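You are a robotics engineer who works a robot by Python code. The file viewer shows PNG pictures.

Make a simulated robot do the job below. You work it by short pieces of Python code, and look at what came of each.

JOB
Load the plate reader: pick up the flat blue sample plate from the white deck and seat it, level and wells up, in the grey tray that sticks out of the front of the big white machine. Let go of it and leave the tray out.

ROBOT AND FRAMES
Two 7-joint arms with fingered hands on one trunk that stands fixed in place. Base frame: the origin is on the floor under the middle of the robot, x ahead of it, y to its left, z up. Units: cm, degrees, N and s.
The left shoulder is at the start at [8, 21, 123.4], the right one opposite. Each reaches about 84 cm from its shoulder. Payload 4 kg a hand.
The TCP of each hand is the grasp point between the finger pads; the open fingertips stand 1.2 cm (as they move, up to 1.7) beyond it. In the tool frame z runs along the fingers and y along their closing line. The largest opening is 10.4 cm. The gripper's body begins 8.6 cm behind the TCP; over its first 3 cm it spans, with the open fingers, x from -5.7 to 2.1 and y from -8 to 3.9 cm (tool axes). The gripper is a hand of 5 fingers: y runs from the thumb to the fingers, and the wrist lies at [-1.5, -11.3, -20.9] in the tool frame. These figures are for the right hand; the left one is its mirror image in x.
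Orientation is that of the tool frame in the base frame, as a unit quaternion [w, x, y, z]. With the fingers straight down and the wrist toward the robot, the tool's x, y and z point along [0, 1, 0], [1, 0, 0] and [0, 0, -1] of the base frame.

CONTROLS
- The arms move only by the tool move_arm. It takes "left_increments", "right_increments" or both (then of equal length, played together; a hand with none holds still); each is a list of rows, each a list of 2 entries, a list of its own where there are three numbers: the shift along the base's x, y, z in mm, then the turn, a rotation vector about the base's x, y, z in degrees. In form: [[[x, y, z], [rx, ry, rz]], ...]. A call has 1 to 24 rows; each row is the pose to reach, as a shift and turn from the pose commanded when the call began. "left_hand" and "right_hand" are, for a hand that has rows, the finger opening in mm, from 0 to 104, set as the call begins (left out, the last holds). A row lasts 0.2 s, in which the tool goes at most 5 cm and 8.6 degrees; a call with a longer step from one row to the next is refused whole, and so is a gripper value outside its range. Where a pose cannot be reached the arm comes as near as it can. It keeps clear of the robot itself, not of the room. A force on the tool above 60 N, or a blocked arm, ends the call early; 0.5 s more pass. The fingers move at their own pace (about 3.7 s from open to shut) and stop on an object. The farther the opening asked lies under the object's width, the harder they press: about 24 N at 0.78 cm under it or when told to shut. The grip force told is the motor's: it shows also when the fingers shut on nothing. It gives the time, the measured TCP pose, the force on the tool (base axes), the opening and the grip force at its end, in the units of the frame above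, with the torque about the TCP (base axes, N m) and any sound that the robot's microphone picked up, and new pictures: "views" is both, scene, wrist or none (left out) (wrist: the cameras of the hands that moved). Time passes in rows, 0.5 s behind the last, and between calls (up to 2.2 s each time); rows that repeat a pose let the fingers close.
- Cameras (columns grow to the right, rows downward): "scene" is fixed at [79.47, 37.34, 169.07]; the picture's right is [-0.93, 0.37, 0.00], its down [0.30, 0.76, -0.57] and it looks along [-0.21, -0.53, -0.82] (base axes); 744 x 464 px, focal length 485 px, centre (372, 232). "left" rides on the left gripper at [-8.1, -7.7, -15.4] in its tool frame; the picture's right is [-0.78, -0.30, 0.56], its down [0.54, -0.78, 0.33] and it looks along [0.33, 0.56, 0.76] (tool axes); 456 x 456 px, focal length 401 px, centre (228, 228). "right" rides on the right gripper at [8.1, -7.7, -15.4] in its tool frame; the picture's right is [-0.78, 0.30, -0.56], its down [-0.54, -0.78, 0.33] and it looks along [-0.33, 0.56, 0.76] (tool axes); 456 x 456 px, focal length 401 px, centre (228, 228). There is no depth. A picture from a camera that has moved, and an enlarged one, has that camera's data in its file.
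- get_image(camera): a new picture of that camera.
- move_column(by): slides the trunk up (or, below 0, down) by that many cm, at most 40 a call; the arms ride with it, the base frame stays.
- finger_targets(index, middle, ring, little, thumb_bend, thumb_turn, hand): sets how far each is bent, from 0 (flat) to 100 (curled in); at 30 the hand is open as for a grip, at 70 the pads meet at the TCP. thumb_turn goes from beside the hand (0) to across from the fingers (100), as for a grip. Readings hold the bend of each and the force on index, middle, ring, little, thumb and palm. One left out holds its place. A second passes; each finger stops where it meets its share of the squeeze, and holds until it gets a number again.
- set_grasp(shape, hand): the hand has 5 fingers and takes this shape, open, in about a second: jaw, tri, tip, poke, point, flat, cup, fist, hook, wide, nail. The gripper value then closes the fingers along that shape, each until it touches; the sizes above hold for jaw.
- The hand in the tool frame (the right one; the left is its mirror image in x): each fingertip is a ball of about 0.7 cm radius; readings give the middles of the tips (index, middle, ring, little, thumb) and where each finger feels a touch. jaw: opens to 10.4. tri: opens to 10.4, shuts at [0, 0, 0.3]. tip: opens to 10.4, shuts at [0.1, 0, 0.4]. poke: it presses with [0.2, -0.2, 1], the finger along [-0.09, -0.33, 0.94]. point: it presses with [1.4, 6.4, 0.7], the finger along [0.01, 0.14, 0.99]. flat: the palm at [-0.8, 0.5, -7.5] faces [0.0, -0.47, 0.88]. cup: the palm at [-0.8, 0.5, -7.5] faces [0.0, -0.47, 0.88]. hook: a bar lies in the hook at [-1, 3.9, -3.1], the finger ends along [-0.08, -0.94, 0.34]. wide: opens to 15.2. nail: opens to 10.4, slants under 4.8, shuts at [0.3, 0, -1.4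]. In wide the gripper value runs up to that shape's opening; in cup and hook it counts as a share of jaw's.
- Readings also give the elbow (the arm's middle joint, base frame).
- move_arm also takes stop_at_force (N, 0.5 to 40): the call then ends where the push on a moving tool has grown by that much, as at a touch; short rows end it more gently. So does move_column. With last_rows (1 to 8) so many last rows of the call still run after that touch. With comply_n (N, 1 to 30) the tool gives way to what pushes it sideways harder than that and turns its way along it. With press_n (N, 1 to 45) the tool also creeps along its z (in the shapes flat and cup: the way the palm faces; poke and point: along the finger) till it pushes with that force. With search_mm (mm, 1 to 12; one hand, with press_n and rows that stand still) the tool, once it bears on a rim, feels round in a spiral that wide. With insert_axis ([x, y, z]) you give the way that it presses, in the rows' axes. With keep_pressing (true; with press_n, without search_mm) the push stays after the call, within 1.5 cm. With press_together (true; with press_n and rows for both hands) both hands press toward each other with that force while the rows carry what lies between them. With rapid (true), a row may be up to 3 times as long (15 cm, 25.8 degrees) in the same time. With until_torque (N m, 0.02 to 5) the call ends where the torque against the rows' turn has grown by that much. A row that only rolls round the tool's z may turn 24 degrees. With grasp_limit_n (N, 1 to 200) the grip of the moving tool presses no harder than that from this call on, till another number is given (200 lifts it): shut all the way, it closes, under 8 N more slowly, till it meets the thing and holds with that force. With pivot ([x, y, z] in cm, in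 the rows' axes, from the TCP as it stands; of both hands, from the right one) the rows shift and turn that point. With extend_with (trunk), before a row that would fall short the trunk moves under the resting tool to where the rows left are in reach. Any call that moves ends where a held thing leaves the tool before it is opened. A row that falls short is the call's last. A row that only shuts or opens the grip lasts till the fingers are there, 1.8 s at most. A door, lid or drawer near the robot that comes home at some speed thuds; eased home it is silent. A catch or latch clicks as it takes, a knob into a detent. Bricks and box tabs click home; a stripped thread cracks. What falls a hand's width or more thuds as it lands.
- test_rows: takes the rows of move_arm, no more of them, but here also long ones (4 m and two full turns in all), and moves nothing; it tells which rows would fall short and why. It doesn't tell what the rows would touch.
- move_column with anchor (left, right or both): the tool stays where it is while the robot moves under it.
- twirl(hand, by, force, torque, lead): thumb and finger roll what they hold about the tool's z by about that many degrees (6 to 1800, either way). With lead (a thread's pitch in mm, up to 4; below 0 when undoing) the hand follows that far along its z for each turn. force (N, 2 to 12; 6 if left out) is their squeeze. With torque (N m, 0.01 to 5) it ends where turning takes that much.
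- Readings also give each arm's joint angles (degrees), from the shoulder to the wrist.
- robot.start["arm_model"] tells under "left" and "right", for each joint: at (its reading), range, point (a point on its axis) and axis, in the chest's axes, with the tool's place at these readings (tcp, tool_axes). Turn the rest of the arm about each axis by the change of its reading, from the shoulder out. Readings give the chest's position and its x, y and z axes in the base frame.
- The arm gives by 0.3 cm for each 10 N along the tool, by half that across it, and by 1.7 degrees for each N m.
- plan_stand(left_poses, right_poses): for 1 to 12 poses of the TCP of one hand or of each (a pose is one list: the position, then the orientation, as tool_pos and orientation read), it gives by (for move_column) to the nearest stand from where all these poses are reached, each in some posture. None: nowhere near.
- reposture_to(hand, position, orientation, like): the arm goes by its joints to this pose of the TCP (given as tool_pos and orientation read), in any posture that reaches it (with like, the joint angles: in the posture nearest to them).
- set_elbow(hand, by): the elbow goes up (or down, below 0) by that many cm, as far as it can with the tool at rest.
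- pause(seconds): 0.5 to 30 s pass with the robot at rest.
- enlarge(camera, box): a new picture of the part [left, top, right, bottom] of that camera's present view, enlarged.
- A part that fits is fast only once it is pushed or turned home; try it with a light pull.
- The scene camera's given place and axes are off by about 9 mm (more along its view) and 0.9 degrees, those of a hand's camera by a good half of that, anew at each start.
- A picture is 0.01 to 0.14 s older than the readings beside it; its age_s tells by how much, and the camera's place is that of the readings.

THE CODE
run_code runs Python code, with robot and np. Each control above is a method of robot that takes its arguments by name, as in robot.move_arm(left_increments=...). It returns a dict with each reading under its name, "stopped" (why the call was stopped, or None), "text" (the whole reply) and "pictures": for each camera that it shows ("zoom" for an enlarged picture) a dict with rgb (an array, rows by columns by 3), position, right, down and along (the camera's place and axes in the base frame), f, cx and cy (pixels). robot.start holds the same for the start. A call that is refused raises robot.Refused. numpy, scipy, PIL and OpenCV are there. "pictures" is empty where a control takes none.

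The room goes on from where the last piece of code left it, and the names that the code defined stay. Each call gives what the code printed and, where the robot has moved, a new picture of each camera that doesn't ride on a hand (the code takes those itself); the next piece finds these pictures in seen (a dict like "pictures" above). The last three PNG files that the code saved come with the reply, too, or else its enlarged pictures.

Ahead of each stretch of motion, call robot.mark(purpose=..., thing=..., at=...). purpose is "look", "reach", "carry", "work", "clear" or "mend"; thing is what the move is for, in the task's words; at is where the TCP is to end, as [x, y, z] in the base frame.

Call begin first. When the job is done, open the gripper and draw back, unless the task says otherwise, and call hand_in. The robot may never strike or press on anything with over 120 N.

Request:
begin()

```text
The code runs in /workdir/runs/start0.
clock: 0.0
left_tool_pos: [57.6, 13.13, 115.18]
left_orientation: [0.0, 0.707, 0.707, -0.001]
left_wrist_force: [0.5, -0.2, -0.5]
left_torque: [0.04, 0.03, -0.03]
left_finger_gap: 10.36
left_gripper_force: 0.1
left_shape: jaw
left_bend: [30.0, 30.0, 30.0, 30.0, 30.0, 97.0]
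left_finger forces: [0.0, 0.1, 0.0, 0.0, 0.0, 0.0]
left_fingertips: [[-0.56, 5.78, 0.33], [1.12, 5.96, 0.38], [2.74, 5.95, 0.0], [4.3, 5.73, -1.89], [0.06, -5.9, 0.22]]
left_joint angles: [-21.0, 66.2, 16.2, 87.6, -22.1, -112.7, -6.7]
left_elbow: [32.89, 11.19, 109.55]
right_tool_pos: [55.67, -24.86, 122.89]
right_orientation: [-0.001, 0.707, 0.708, 0.0]
right_wrist_force: [-0.7, 0.6, -0.7]
right_torque: [-0.04, 0.01, 0.01]
right_finger_gap: 10.36
right_gripper_force: 0.0
right_shape: jaw
right_bend: [30.0, 30.0, 30.0, 30.0, 30.0, 97.0]
right_finger forces: [0.0, 0.0, 0.1, 0.0, 0.0, 0.0]
right_fingertips: [[0.59, 5.77, 0.33], [-1.09, 5.97, 0.36], [-2.85, 5.92, 0.01], [-4.29, 5.65, -1.87], [0.02, -5.85, 0.22]]
right_joint angles: [32.0, 83.9, -31.5, 84.5, 46.0, -113.8, 21.9]
right_elbow: [32.74, -37.62, 118.38]
trunk travel left (down, up): [-60.9, 23.1]
chest position: [0.41, -0.07, 123.42]
chest axes: [[1.0, -0.0002, -0.0032], [0.0002, 1.0, 0.0008], [0.0032, -0.0008, 1.0]]
at 0 s; pictures: scene
```

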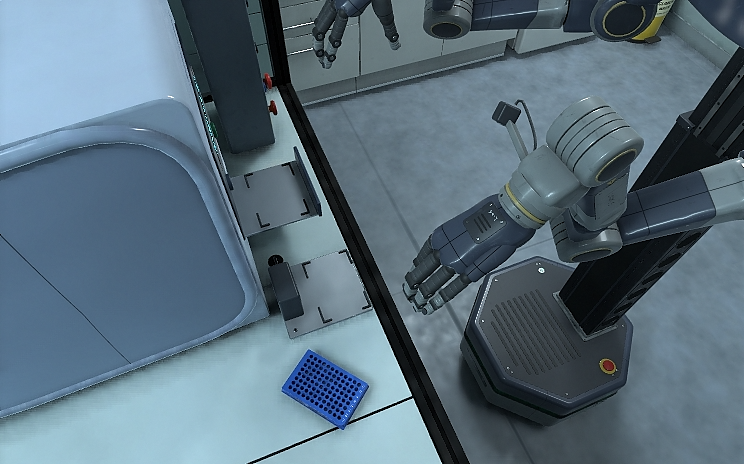

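```python
from PIL import Image
import json
print(robot.start.keys())
print(robot.start['arm_model'])
p=robot.start['pictures']['scene']
print({k:v for k,v in p.items() if k!='rgb'})
z1=robot.enlarge(camera='scene',box=[200,130,350,250])
z2=robot.enlarge(camera='scene',box=[260,330,400,440])
z3=robot.enlarge(camera='scene',box=[250,230,400,350])
for z in (z1,z2,z3): print({k:(v if k!='rgb' else v.shape) for k,v in z['pictures']['zoom'].items()})
```

```text
dict_keys(['stopped', 'text', 'clock', 'left_tool_pos', 'left_orientation', 'left_wrist_force', 'left_torque', 'left_finger_gap', 'left_gripper_force', 'left_shape', 'left_bend', 'left_finger forces', 'left_fingertips', 'left_joint angles', 'left_elbow', 'right_tool_pos', 'right_orientation', 'right_wrist_force', 'right_torque', 'right_finger_gap', 'right_gripper_force', 'right_shape', 'right_bend', 'right_finger forces', 'right_fingertips', 'right_joint angles', 'right_elbow', 'trunk travel left (down, up)', 'chest position', 'chest axes', 'pictures', 'arm_model'])
{'left': {'at': [-21.01, 66.21, 16.21, 87.56, -22.15, -112.71, -6.71], 'range': [[-107.0, 107.0], [-66.0, 124.0], [-147.0, 147.0], [2.0, 147.0], [-164.0, 164.0], [-115.0, 115.0], [-172.0, 172.0]], 'point': [[7.58, 21.1, 7.02], [7.6, 21.1, 0.02], [15.3, 18.14, -3.58], [32.35, 11.0, -13.75], [35.43, 12.71, -4.6], [45.52, 14.92, 12.99], [49.77, 14.91, 7.42]], 'axis': [[-0.0032, 0.0008, 1.0], [-0.3585, -0.9335, -0.0004], [-0.8555, 0.3284, 0.4003], [-0.24, -0.9366, 0.2554], [-0.4948, -0.1084, -0.8622], [0.0926, -0.9931, 0.0717], [-0.606, 0.0009, 0.7954]], 'slides': [False, False, False, False, False, False, False], 'tcp': [56.98, 13.4, -7.87], 'tool_axes': [[0.0003, 1.0, -0.0009], [1.0, -0.0003, 0.0053], [0.0053, -0.0009, -1.0]]}, 'right': {'at': [32.05, 83.85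, -31.47, 84.5, 46.04, -113.77, 21.94], 'range': [[-107.0, 107.0], [-66.0, 124.0], [-147.0, 147.0], [2.0, 147.0], [-164.0, 164.0], [-115.0, 115.0], [-172.0, 172.0]], 'point': [[7.58, -20.9, 7.05], [7.6, -20.9, 0.05], [15.19, -25.65, -0.88], [32.19, -37.52, -4.77], [34.72, -33.11, 3.62], [43.51, -26.13, 20.65], [47.75, -26.13, 15.09]], 'axis': [[0.0032, -0.0008, -1.0], [-0.5306, -0.8476, -0.001], [0.8431, -0.5277, -0.104], [-0.4069, -0.7522, 0.5183], [0.4309, 0.3423, 0.835], [0.2973, -0.9274, 0.2268], [0.6061, -0.0002, -0.7954]], 'slides': [False, False, False, False, False, False, False], 'tcp': [54.96, -24.63, -0.21], 'tool_axes': [[-0.0002, 1.0, -0.0004], [1.0, 0.0002, 0.0054], [0.0054, -0.0004, -1.0]]}}
{'position': array([ 79.47,  37.34, 169.07]), 'right': array([-0.9304,  0.3664,  0.    ]), 'down': array([ 0.2999,  0.7616, -0.5745]), 'along': array([-0.2105, -0.5345, -0.8185]), 'f': 485.0, 'cx': 372.0, 'cy': 232.0, 'age_s': 0.023}
{'position': array([ 79.47,  37.34, 169.07]), 'right': array([-0.9304,  0.3664,  0.    ]), 'down': array([ 0.2999,  0.7616, -0.5745]), 'along': array([-0.2105, -0.5345, -0.8185]), 'f': 1875.4, 'cx': 747.1, 'cy': 394.4, 'age_s': 0.023, 'rgb': (464, 744, 3)}
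{'position': array([ 79.47,  37.34, 169.07]), 'right': array([-0.9304,  0.3664,  0.    ]), 'down': array([ 0.2999,  0.7616, -0.5745]), 'along': array([-0.2105, -0.5345, -0.8185]), 'f': 2045.9, 'cx': 549.2, 'cy': -413.4, 'age_s': 0.023, 'rgb': (464, 744, 3)}
{'position': array([ 79.47,  37.34, 169.07]), 'right': array([-0.9304,  0.3664,  0.    ]), 'down': array([ 0.2999,  0.7616, -0.5745]), 'along': array([-0.2105, -0.5345, -0.8185]), 'f': 1875.4, 'cx': 553.7, 'cy': 7.7, 'age_s': 0.023, 'rgb': (464, 744, 3)}
at 0 s; pictures: 002_zoom.png, 003_zoom.png, 004_zoom.png
```

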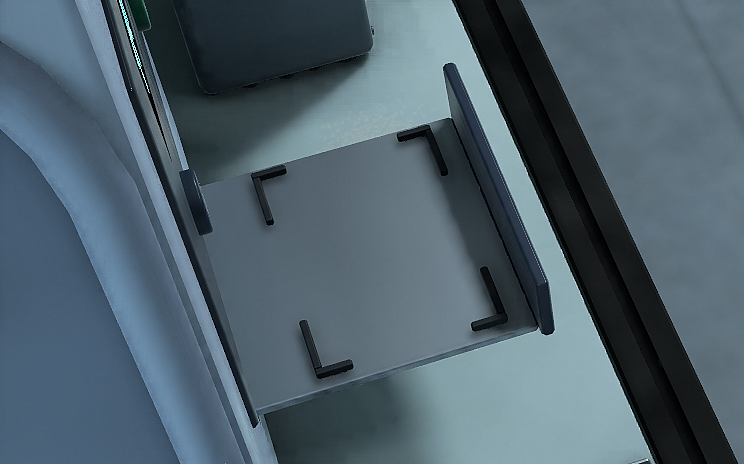

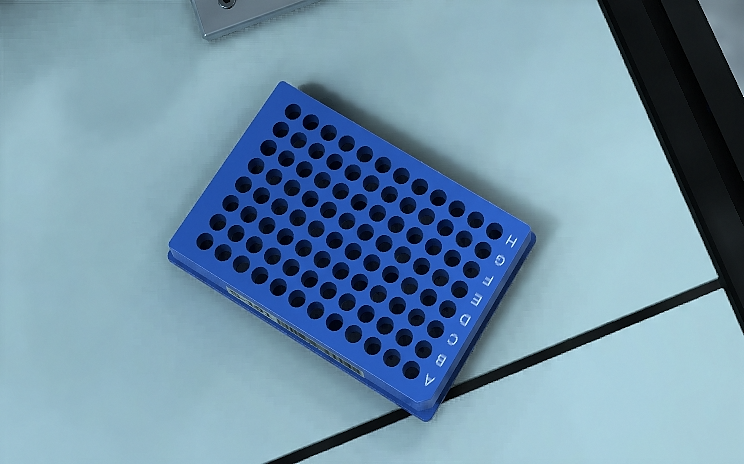

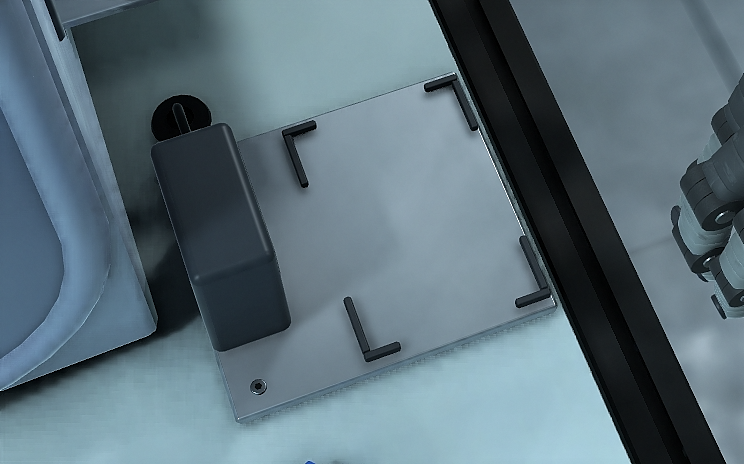

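```python
Z={'tray':z1['pictures']['zoom'],'plate':z2['pictures']['zoom'],'nest':z3['pictures']['zoom']}
S0=p
L0=robot.get_image(camera='left')['pictures']['left']
R0=robot.get_image(camera='right')['pictures']['right']
for q in (L0,R0): print({k:v for k,v in q.items() if k!='rgb'})
Image.fromarray(L0['rgb']).resize((912,912),Image.LANCZOS).save('L0.png')
Image.fromarray(R0['rgb']).resize((912,912),Image.LANCZOS).save('R0.png')
Image.fromarray(S0['rgb']).resize((1488,928),Image.LANCZOS).save('S0.png')
```

```text
{'position': array([ 50.11,   4.88, 130.67]), 'right': array([-0.2961, -0.7759, -0.5572]), 'down': array([-0.778 ,  0.5342, -0.3306]), 'along': array([ 0.5542,  0.3355, -0.7617]), 'f': 400.7, 'cx': 228.0, 'cy': 228.0, 'age_s': 0.027}
{'position': array([ 48.12, -16.72, 138.17]), 'right': array([ 0.2967, -0.7769,  0.5554]), 'down': array([-0.7771, -0.5345, -0.3325]), 'along': array([ 0.5552, -0.3329, -0.7622]), 'f': 400.7, 'cx': 228.0, 'cy': 228.0, 'age_s': 0.013}
at 0 s; pictures: L0.png, R0.png, S0.png
```

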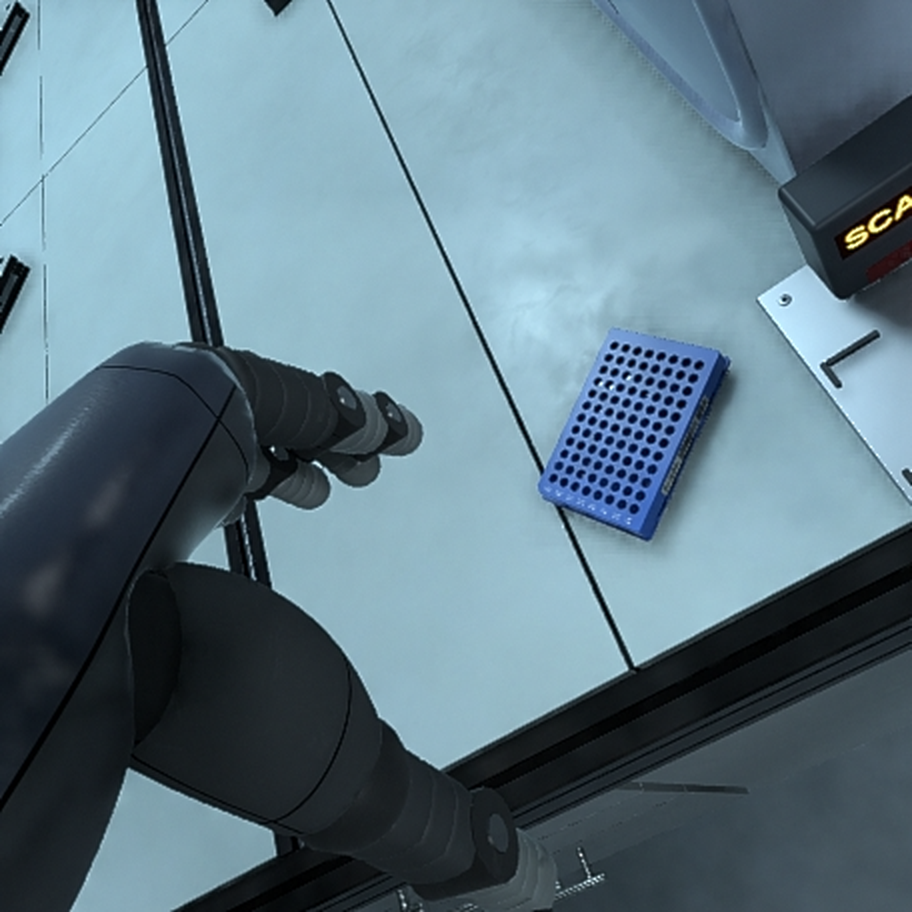

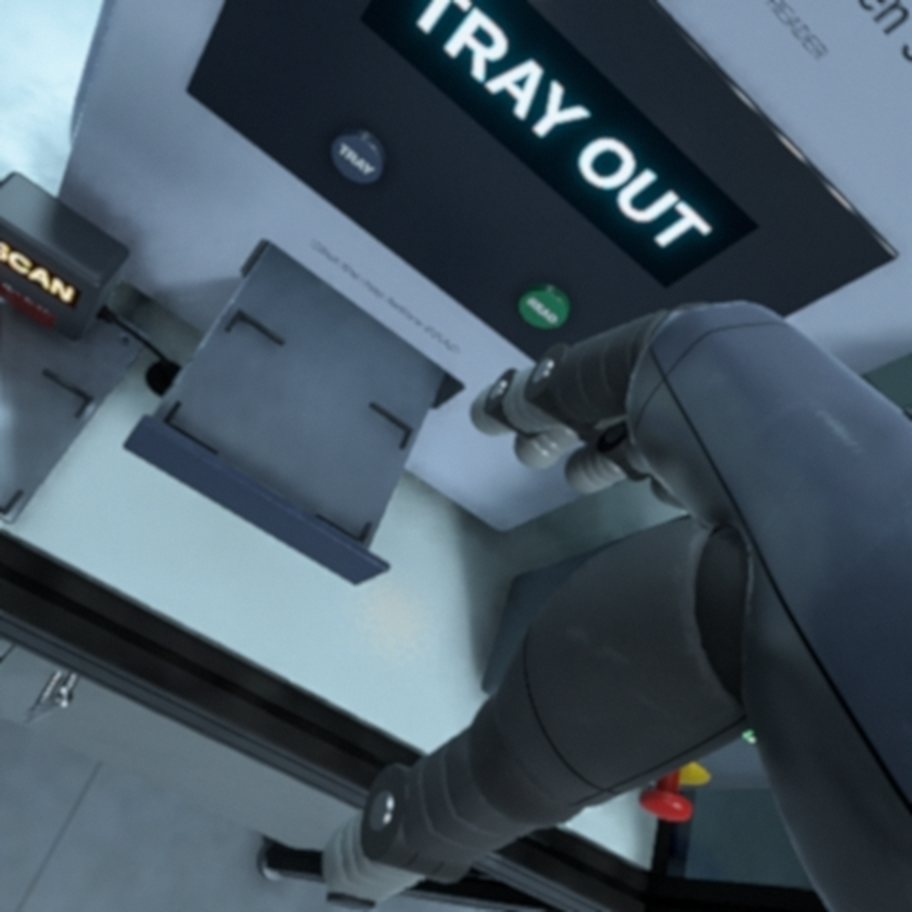

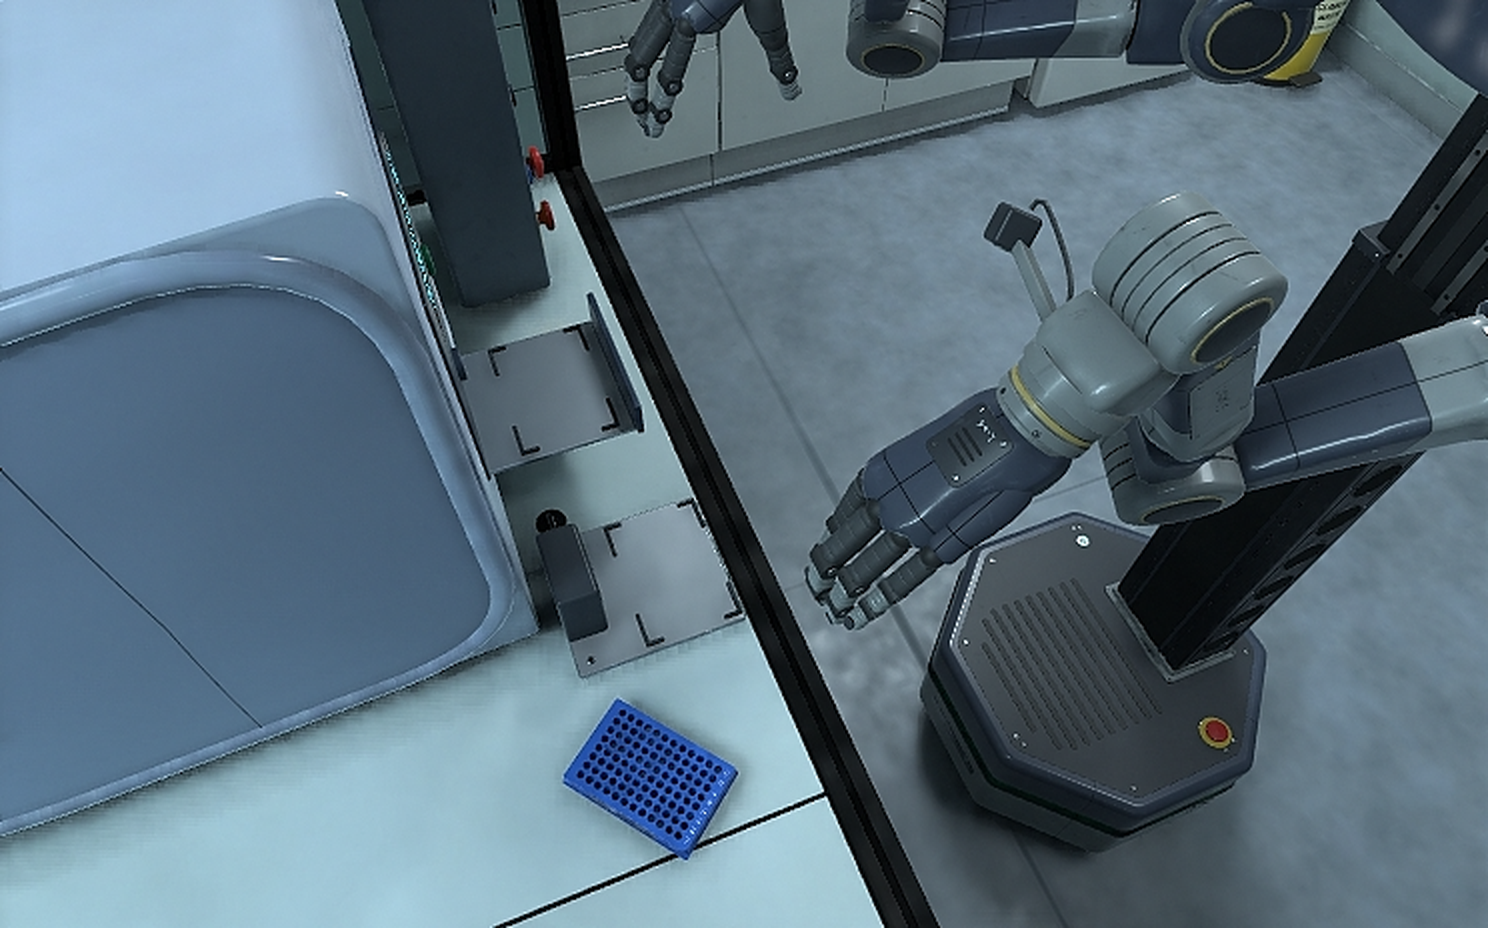

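```python
def ray(p,u,v):
    d=np.array(p['along'])+np.array(p['right'])*(u-p['cx'])/p['f']+np.array(p['down'])*(v-p['cy'])/p['f']
    return np.array(p['position'],float),d/np.linalg.norm(d)
def proj(p,X):
    d=np.array(X,float)-p['position']
    z=d@p['along']
    return np.stack([p['cx']+p['f']*(d@p['right'])/z,p['cy']+p['f']*(d@p['down'])/z],-1)
def tri(*obs):
    A=np.zeros((3,3));b=np.zeros(3);rs=[]
    for p,u,v in obs:
        o,d=ray(p,u,v);M=np.eye(3)-np.outer(d,d);A+=M;b+=M@o;rs.append((o,M))
    X=np.linalg.solve(A,b)
    return X,[float(np.linalg.norm(M@(X-o))) for o,M in rs]
def onz(p,u,v,z):
    o,d=ray(p,u,v);return o+d*(z-o[2])/d[2]
def zoom(cam,box,name=None,scale=2):
    q=robot.enlarge(camera=cam,box=box)['pictures']['zoom']
    if name:
        im=Image.fromarray(q['rgb']);im.resize((im.width*scale,im.height*scale),Image.LANCZOS).save(name+'.png')
    return q
np.set_printoptions(precision=2,suppress=True)
Z['Lplate']=zoom('left',[255,155,375,275],'Lplate')
Z['Rtray']=zoom('right',[55,110,245,300],'Rtray')
Z['Lnest']=zoom('left',[336,130,456,250],'Lnest')
for k in ('Lplate','Rtray','Lnest'):print({kk:(v if kk!='rgb' else v.shape) for kk,v in Z[k].items()})
```

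```text
{'position': array([ 50.11,   4.88, 130.67]), 'right': array([-0.3 , -0.78, -0.56]), 'down': array([-0.78,  0.53, -0.33]), 'along': array([ 0.55,  0.34, -0.76]), 'f': 1522.8, 'cx': -102.6, 'cy': 277.4, 'age_s': 0.027, 'rgb': (456, 456, 3)}
{'position': array([ 48.12, -16.72, 138.17]), 'right': array([ 0.3 , -0.78,  0.56]), 'down': array([-0.78, -0.53, -0.33]), 'along': array([ 0.56, -0.33, -0.76]), 'f': 961.8, 'cx': 415.2, 'cy': 283.2, 'age_s': 0.013, 'rgb': (456, 456, 3)}
{'position': array([ 50.11,   4.88, 130.67]), 'right': array([-0.3 , -0.78, -0.56]), 'down': array([-0.78,  0.53, -0.33]), 'along': array([ 0.55,  0.34, -0.76]), 'f': 1522.8, 'cx': -410.4, 'cy': 372.4, 'age_s': 0.027, 'rgb': (456, 456, 3)}
at 0 s; pictures: Lplate.png, Rtray.png, Lnest.png
```

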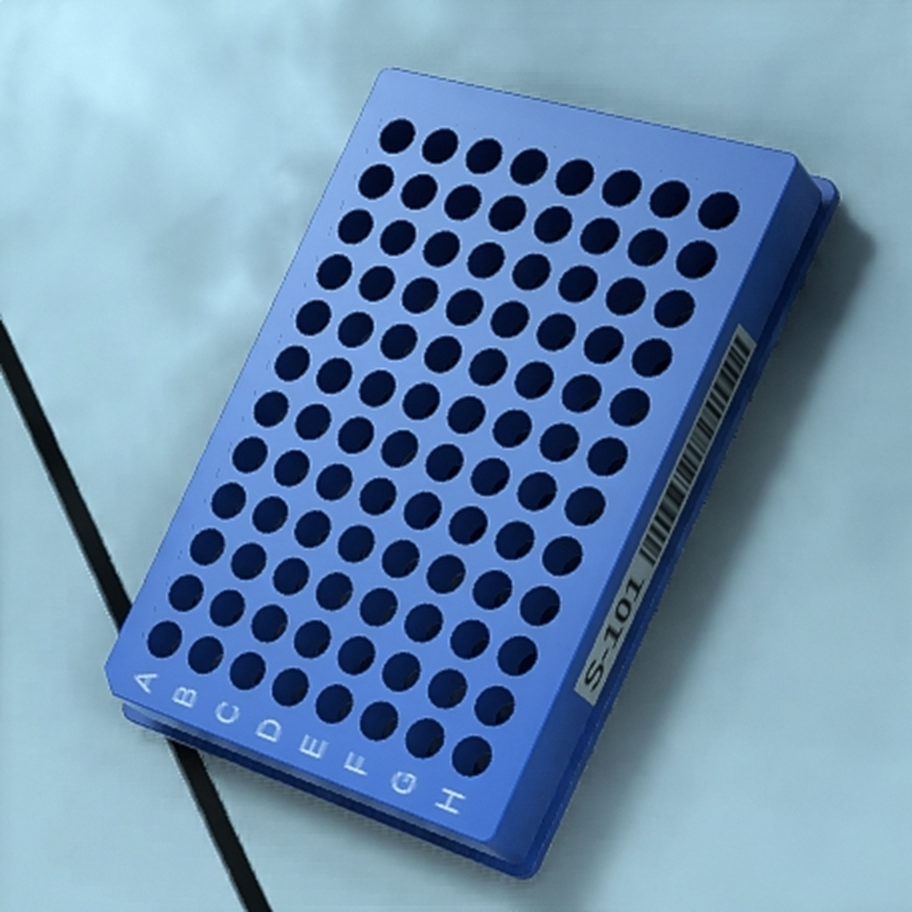

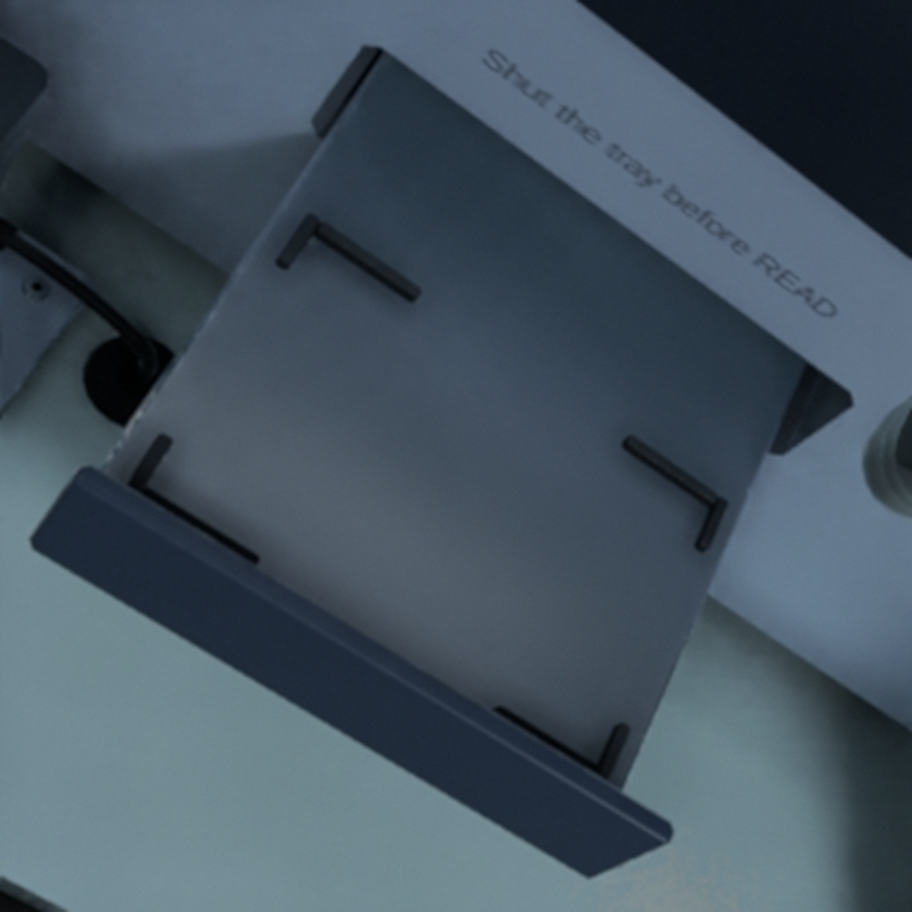

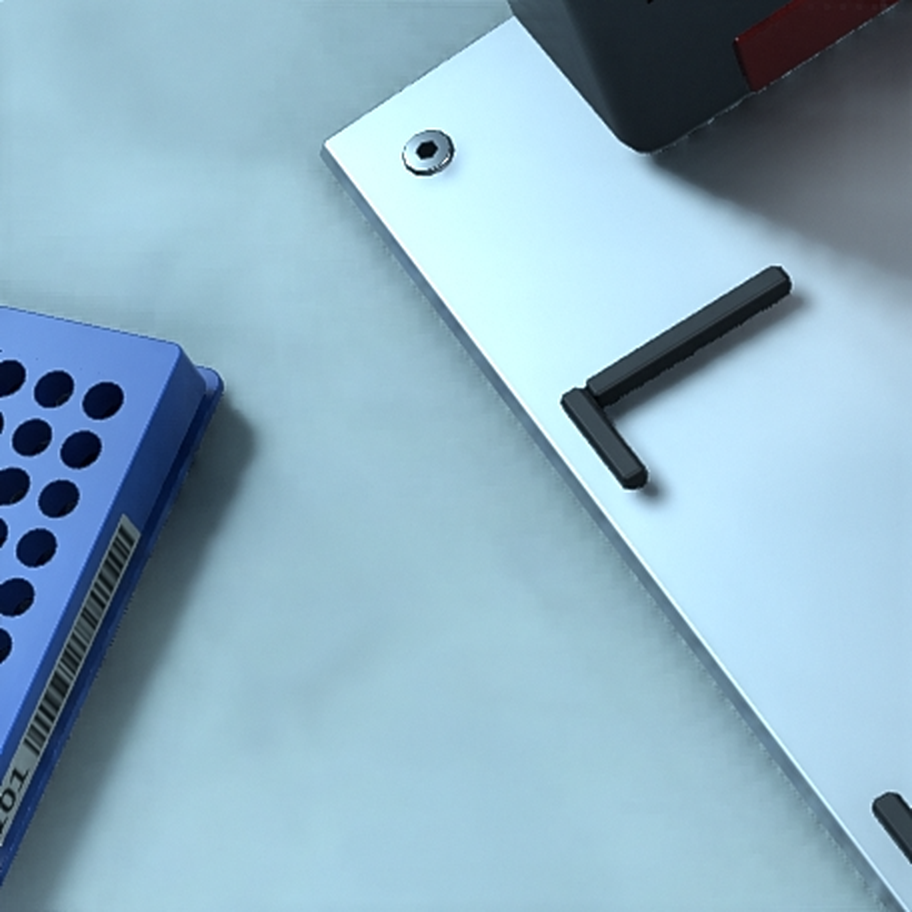

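```python
Sp=Z['plate'];Lp=Z['Lplate'];St=Z['tray'];Rt=Z['Rtray'];Sn=Z['nest'];Ln=Z['Lnest']
pp={'A1':((411,370),(164,638)),'H1':((494,231),(471,756)),'A12':((205,241),(397,136)),'H12':((293,111),(718,210))}
W={}
for k,(a,b) in pp.items():
    X,e=tri((Sp,*a),(Lp,b[0]/2,b[1]/2));W[k]=X;print(k,X,e)
print(np.linalg.norm(W['A1']-W['A12']),np.linalg.norm(W['H1']-W['H12']),np.linalg.norm(W['A1']-W['H1']),np.linalg.norm(W['A12']-W['H12']))
print('screw',tri((Sn,258,386),(Ln,428/2,151/2)))
print('nest guide end',tri((Sn,348,299),(Ln,780/2,274/2)))
print('nest corner',tri((Sn,238,419),(Ln,326/2,146/2)))
tp={'farL corner':((319,372),(311,221)),'farL long end':((304,322),(416,293)),'farL short end':((351,364),(283,263)),
'farR corner':((255,175),(722,503)),'farR long end':((270,222),(627,441)),'farR short end':((284,169),(703,546)),
'nearR short end':((400,136),(622,728)),'nearL short end':((474,325),(165,440)),
'front L':((548,312),(85,470)),'front R':((450,66),(670,830))}
for k,(a,b) in tp.items():
    X,e=tri((St,*a),(Rt,b[0]/2,b[1]/2));print(k,X,e)
Z['tray2']=zoom('scene',[222,143,330,243],'tray2')
Z['plate2']=zoom('scene',[275,345,375,435],'plate2')
```

```text
A1 [76.23 17.23 87.94] [1.0305026009807832, 1.0305026009807876]
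H1 [71.42 13.48 88.06] [1.0495275481192816, 1.0495275481192639]
A12 [82.26  9.71 87.74] [1.0995861358971235, 1.099586135897127]
H12 [77.43  5.94 87.82] [1.1104507080368453, 1.1104507080368429]
9.64111326075407 9.646782961528702 6.107512029917602 6.124839281830845
screw (array([78.64, -0.19, 86.76]), [1.1412946178490089, 1.1412946178490149])
nest guide end (array([73.38, -2.79, 87.08]), [1.1055588542430437, 1.1055588542430446])
nest corner (array([79.96,  0.93, 86.51]), [1.1466572106446824, 1.1466572106446657])
farL corner [ 78.95 -18.42  96.18] [0.5774111950306368, 0.5774111950306423]
farL long end [ 78.92 -21.6   96.2 ] [0.5636563152731032, 0.5636563152730872]
farL short end [ 77.42 -18.41  96.1 ] [0.5600446930129019, 0.5600446930129058]
farR corner [ 79.01 -31.81  96.13] [0.6154682720004412, 0.6154682720004445]
farR long end [ 79.01 -28.58  95.99] [0.5994004580308386, 0.5994004580308385]
farR short end [ 77.52 -31.84  95.98] [0.5994572153157935, 0.599457215315773]
nearR short end [ 71.29 -31.73  96.14] [0.6207769223046224, 0.620776922304612]
nearL short end [ 71.24 -18.37  96.3 ] [0.5654746173598602, 0.5654746173598599]
front L [ 68.23 -16.98  97.98] [0.07435369082793833, 0.07435369082794034]
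front R [ 67.95 -32.77  99.13] [0.5304932495254171, 0.5304932495254201]
at 0 s; pictures: tray2.png, plate2.png
```

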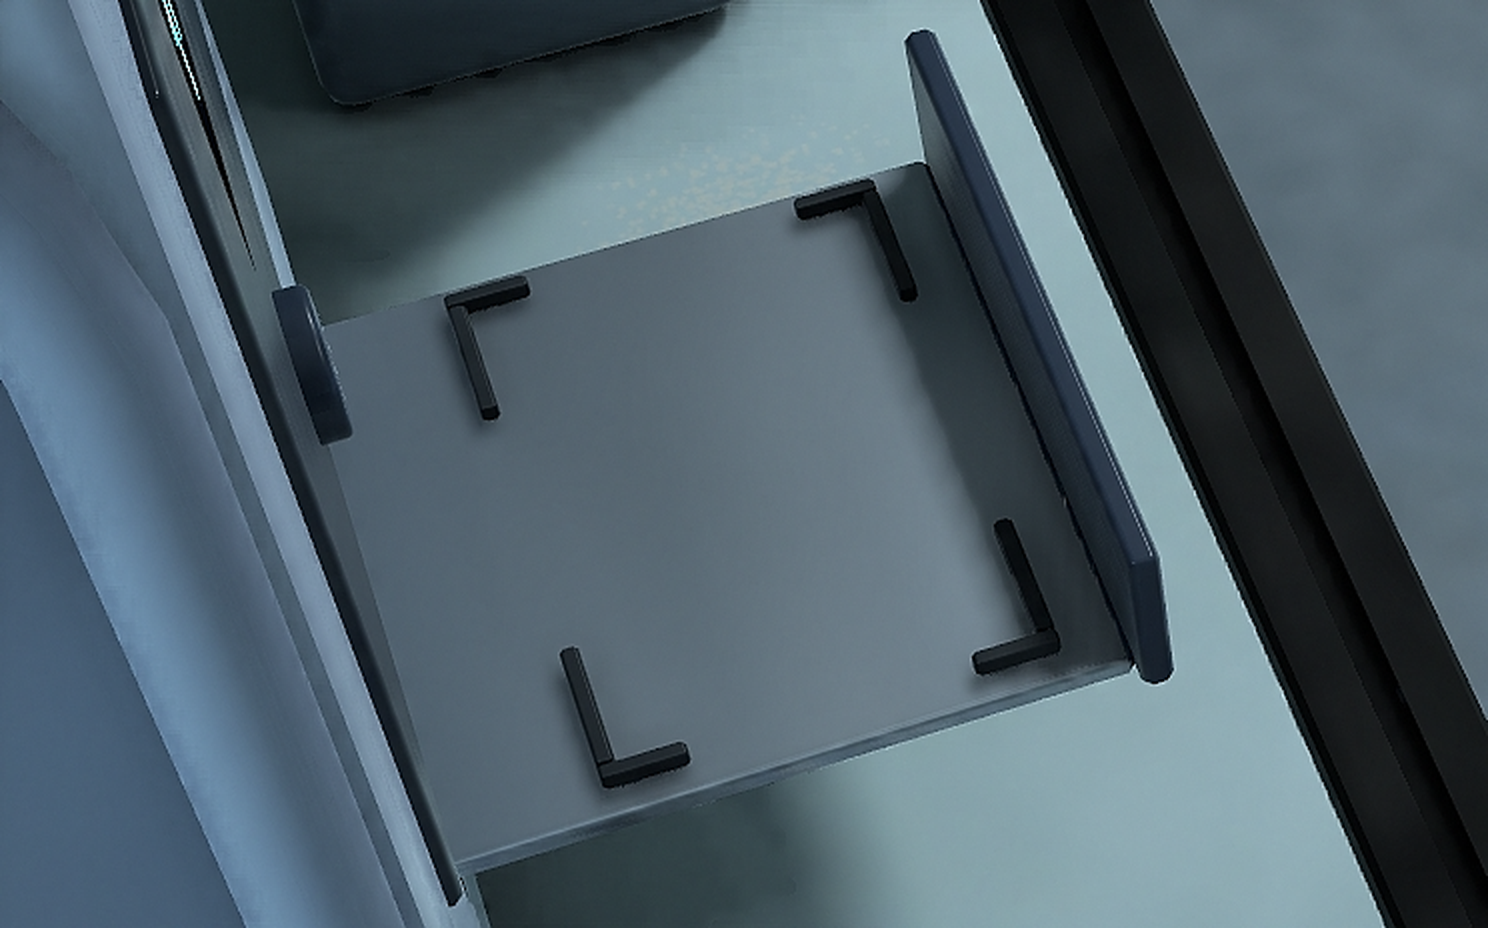

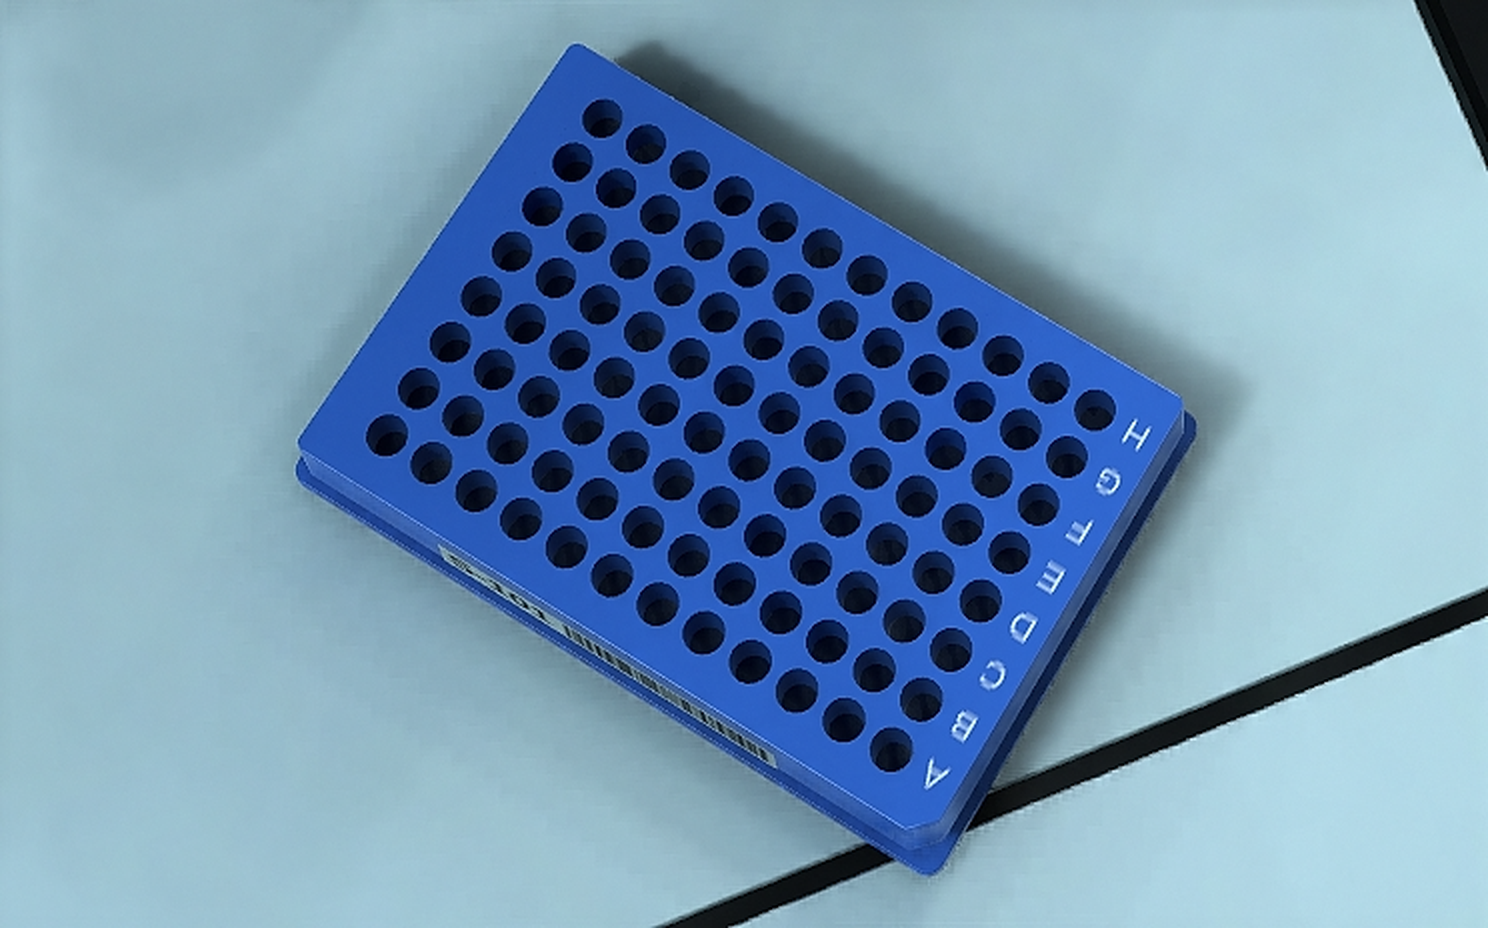

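```python
import cv2
from scipy.spatial.transform import Rotation as Rot
from scipy.optimize import least_squares
from scipy import ndimage as ndi
grid=np.array([[(c-5.5)*0.9,(3.5-r)*0.9] for r in range(8) for c in range(12)])  # u: 1->12, v: H->A
def wells(p,corn,rad=0.42):
    src=np.float32([grid[0],grid[84],grid[11],grid[95]])
    H=cv2.getPerspectiveTransform(src,np.float32(corn))
    B=p['rgb'][:,:,2].astype(np.float32)
    for it in range(3):
        out=[]
        g=np.linspace(-0.45,0.45,37);gx,gy=np.meshgrid(g,g);rr=np.hypot(gx,gy)
        for w in grid:
            P=cv2.perspectiveTransform(np.stack([gx+w[0],gy+w[1]],-1).astype(np.float32),H)
            v=cv2.remap(B,P[...,0],P[...,1],cv2.INTER_LINEAR)
            hi=np.median(v[(rr>0.40)&(rr<0.5)])
            m=np.clip((hi*0.85-v)/(hi*0.2),0,1)*(rr<0.45)
            c=np.array([(m*gx).sum(),(m*gy).sum()])/m.sum()+w
            out.append(cv2.perspectiveTransform(np.float32([[c]]),H)[0,0])
        out=np.array(out);H,_=cv2.findHomography(grid,out)
    res=cv2.perspectiveTransform(grid[None],H)[0]-out
    return out,res.std()
Sp2=Z['plate2']
wS,e1=wells(Sp2,np.array([(891,749),(1095,410),(386,435),(602,118)])/2)
wL,e2=wells(Lp,np.array([(164,638),(471,756),(397,136),(718,210)])/2)
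print(e1,e2)
def pnp(p,uv,x0,g=grid):
    G=np.c_[g,np.zeros(len(g))]
    f=lambda x:(proj(p,Rot.from_euler('ZYX',x[3:],degrees=True).apply(G)+x[:3])-(uv+0.5)).ravel()
    r=least_squares(f,x0);return r.x,r.fun.std()
print(pnp(Sp2,wS,[77,11,87,-51,0,0]));print(pnp(Lp,wL,[77,11,87,-51,0,0]))
Rdown=Rot.from_matrix(np.array([[0,1,0],[1,0,0],[0,0,-1]]).T)
def quat(R):
    q=R.as_quat();return [float(q[3]),float(q[0]),float(q[1]),float(q[2])]
def fromq(q): return Rot.from_quat([q[1],q[2],q[3],q[0]])
def ori(yaw,pitch=0,roll=0): return Rot.from_euler('z',yaw,degrees=True)*Rot.from_euler('y',-pitch,degrees=True)*Rot.from_euler('x',roll,degrees=True)*Rdown
for h in ('left','right'):
    for nm,P,yw in (('plate',[76.8,11.6,86.3],38.7),('tray',[74.3,-25,96.5],0)):
        for pit in (0,10,20):
            r=robot.plan_stand(**{h+'_poses':[P+quat(ori(yw,pit))]});print(h,nm,pit,r['text'])
Z['Rnest']=zoom('right',[0,140,130,270],'Rnest')
Z['Snest2']=zoom('scene',[268,243,378,343],'Snest2')
```

```text
0.028486834926293766 0.018770844418475905
(array([ 77.42,  10.06,  85.92, -51.79,  -0.5 ,   0.04]), np.float64(0.02849841827869832))
(array([ 77.19,  12.72,  85.92, -51.9 ,  -0.12,  -0.  ]), np.float64(0.019241250300148012))
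left plate 0 by: None
left plate 10 by: None
left plate 20 by: None
left tray 0 by: None
left tray 10 by: None
left tray 20 by: None
right plate 0 by: None
right plate 10 by: None
right plate 20 by: None
right tray 0 by: 0.0
right tray 10 by: -10.0
right tray 20 by: -10.0
at 0 s; pictures: scene, Rnest.png, Snest2.png
```

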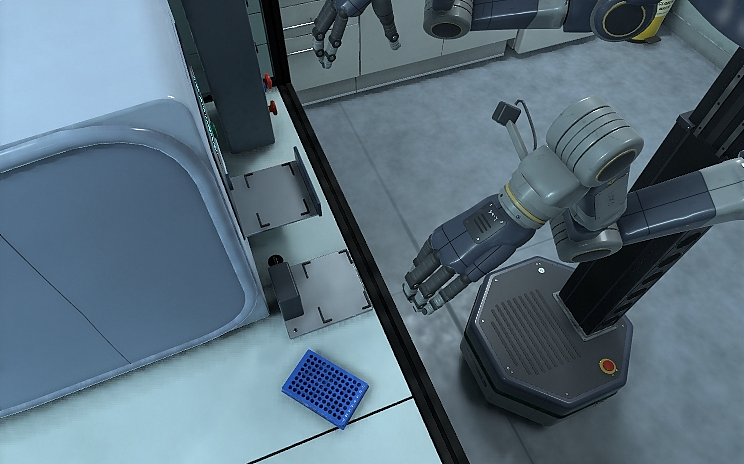

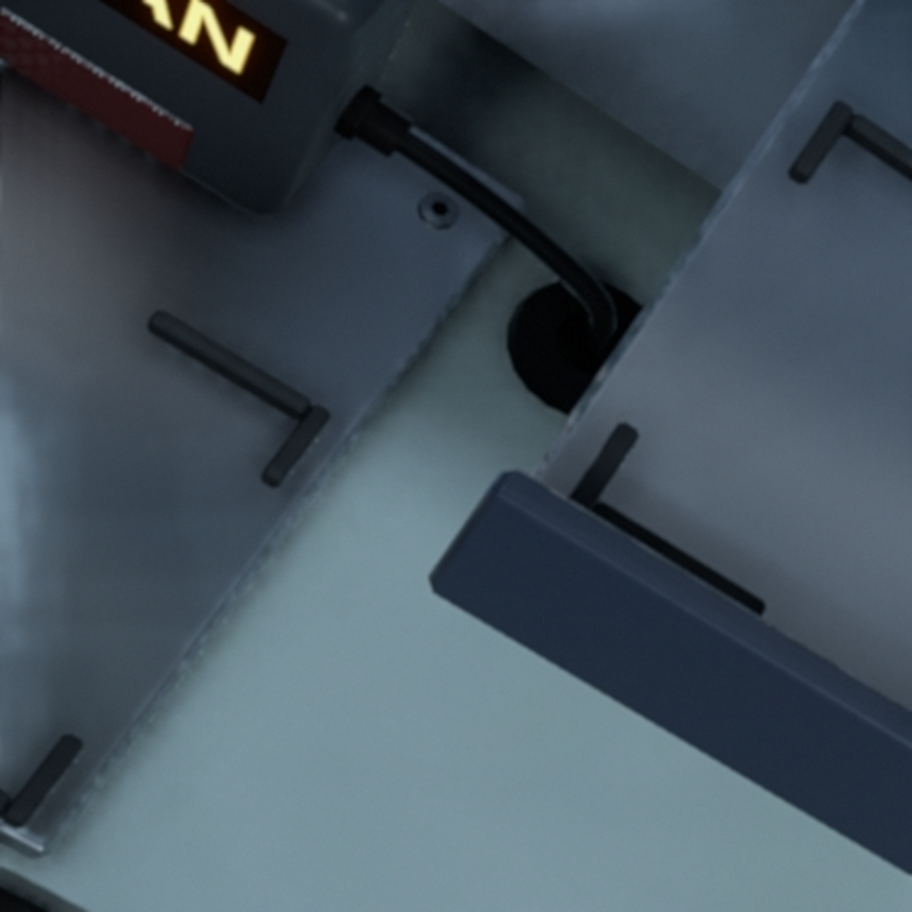

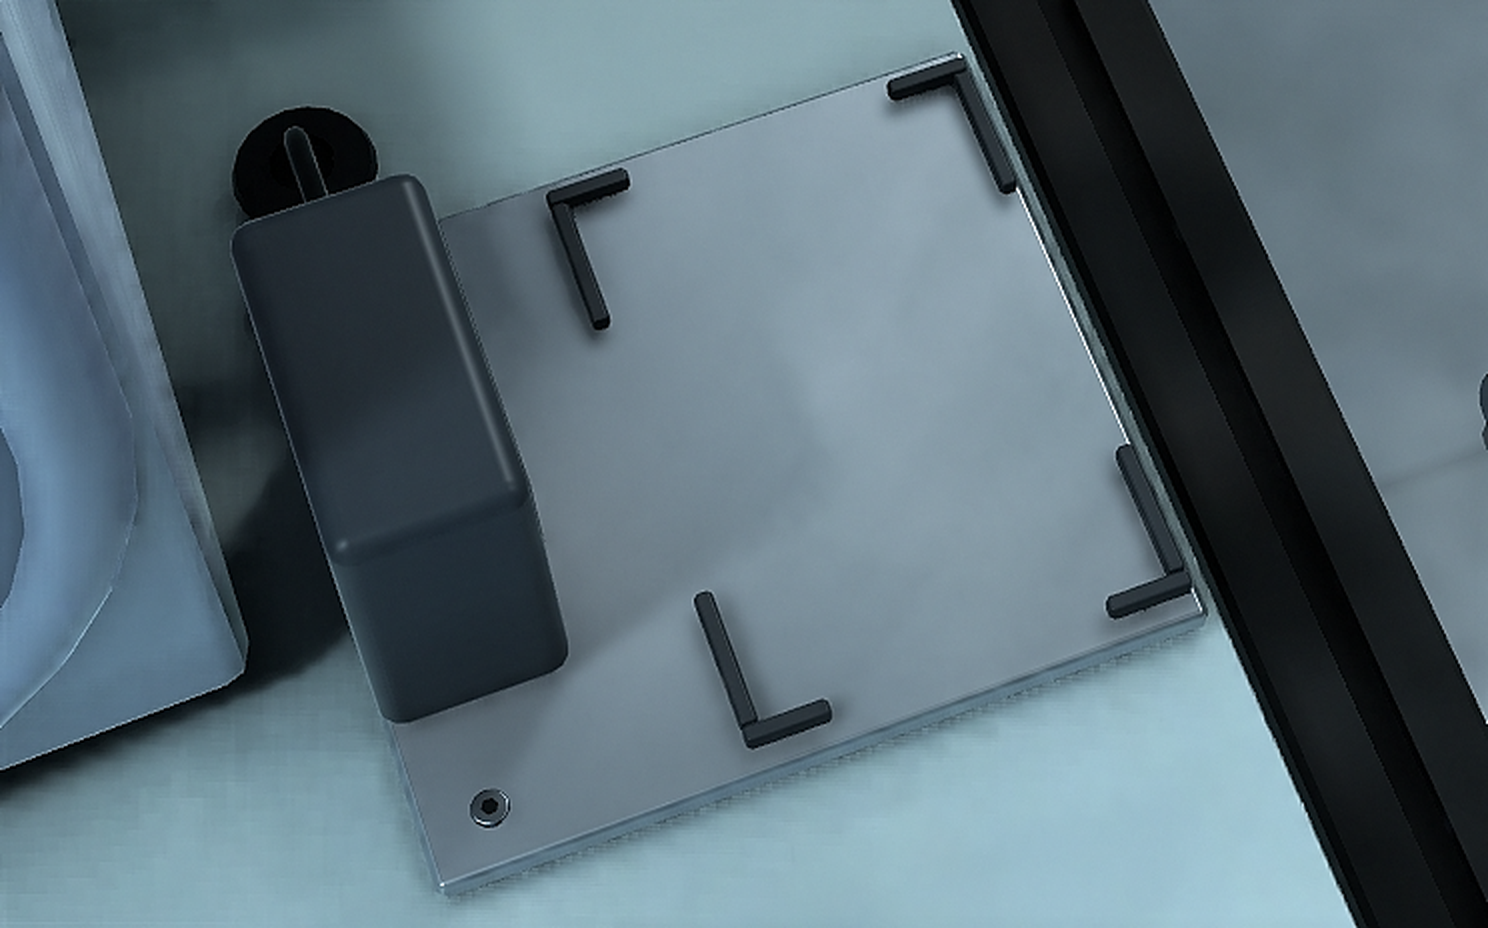

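```python
from PIL import ImageDraw
st=robot.start
def tips(r,h):
    return fromq(r[h+'_orientation']).apply(np.array(r[h+'_fingertips']))+np.array(r[h+'_tool_pos'])
def show(p,name,scale=2,balls=None,lines=None,gamma=1.0,rad=0.7):
    a=(255*(p['rgb']/255.)**gamma).astype(np.uint8)
    im=Image.fromarray(a);im=im.resize((im.width*scale,im.height*scale),Image.LANCZOS);d=ImageDraw.Draw(im)
    if balls is not None:
        for X in balls:
            u,v=proj(p,X)*scale;r=rad*p['f']/((X-p['position'])@p['along'])*scale
            d.ellipse([u-r,v-r,u+r,v+r],outline=(255,0,0));d.ellipse([u-1,v-1,u+1,v+1],fill=(255,0,0))
    if lines is not None:
        for Ls in lines:
            d.line([tuple(x) for x in proj(p,np.array(Ls))*scale],fill=(255,255,0))
    im.save(name+'.png')
Z['SL']=zoom('scene',[390,255,470,325]);show(Z['SL'],'a',balls=tips(st,'left'),gamma=0.7)
Z['SR']=zoom('scene',[300,5,415,80]);show(Z['SR'],'b',balls=tips(st,'right'),gamma=0.7)
```

```text
at 0 s; pictures: a.png, b.png
```

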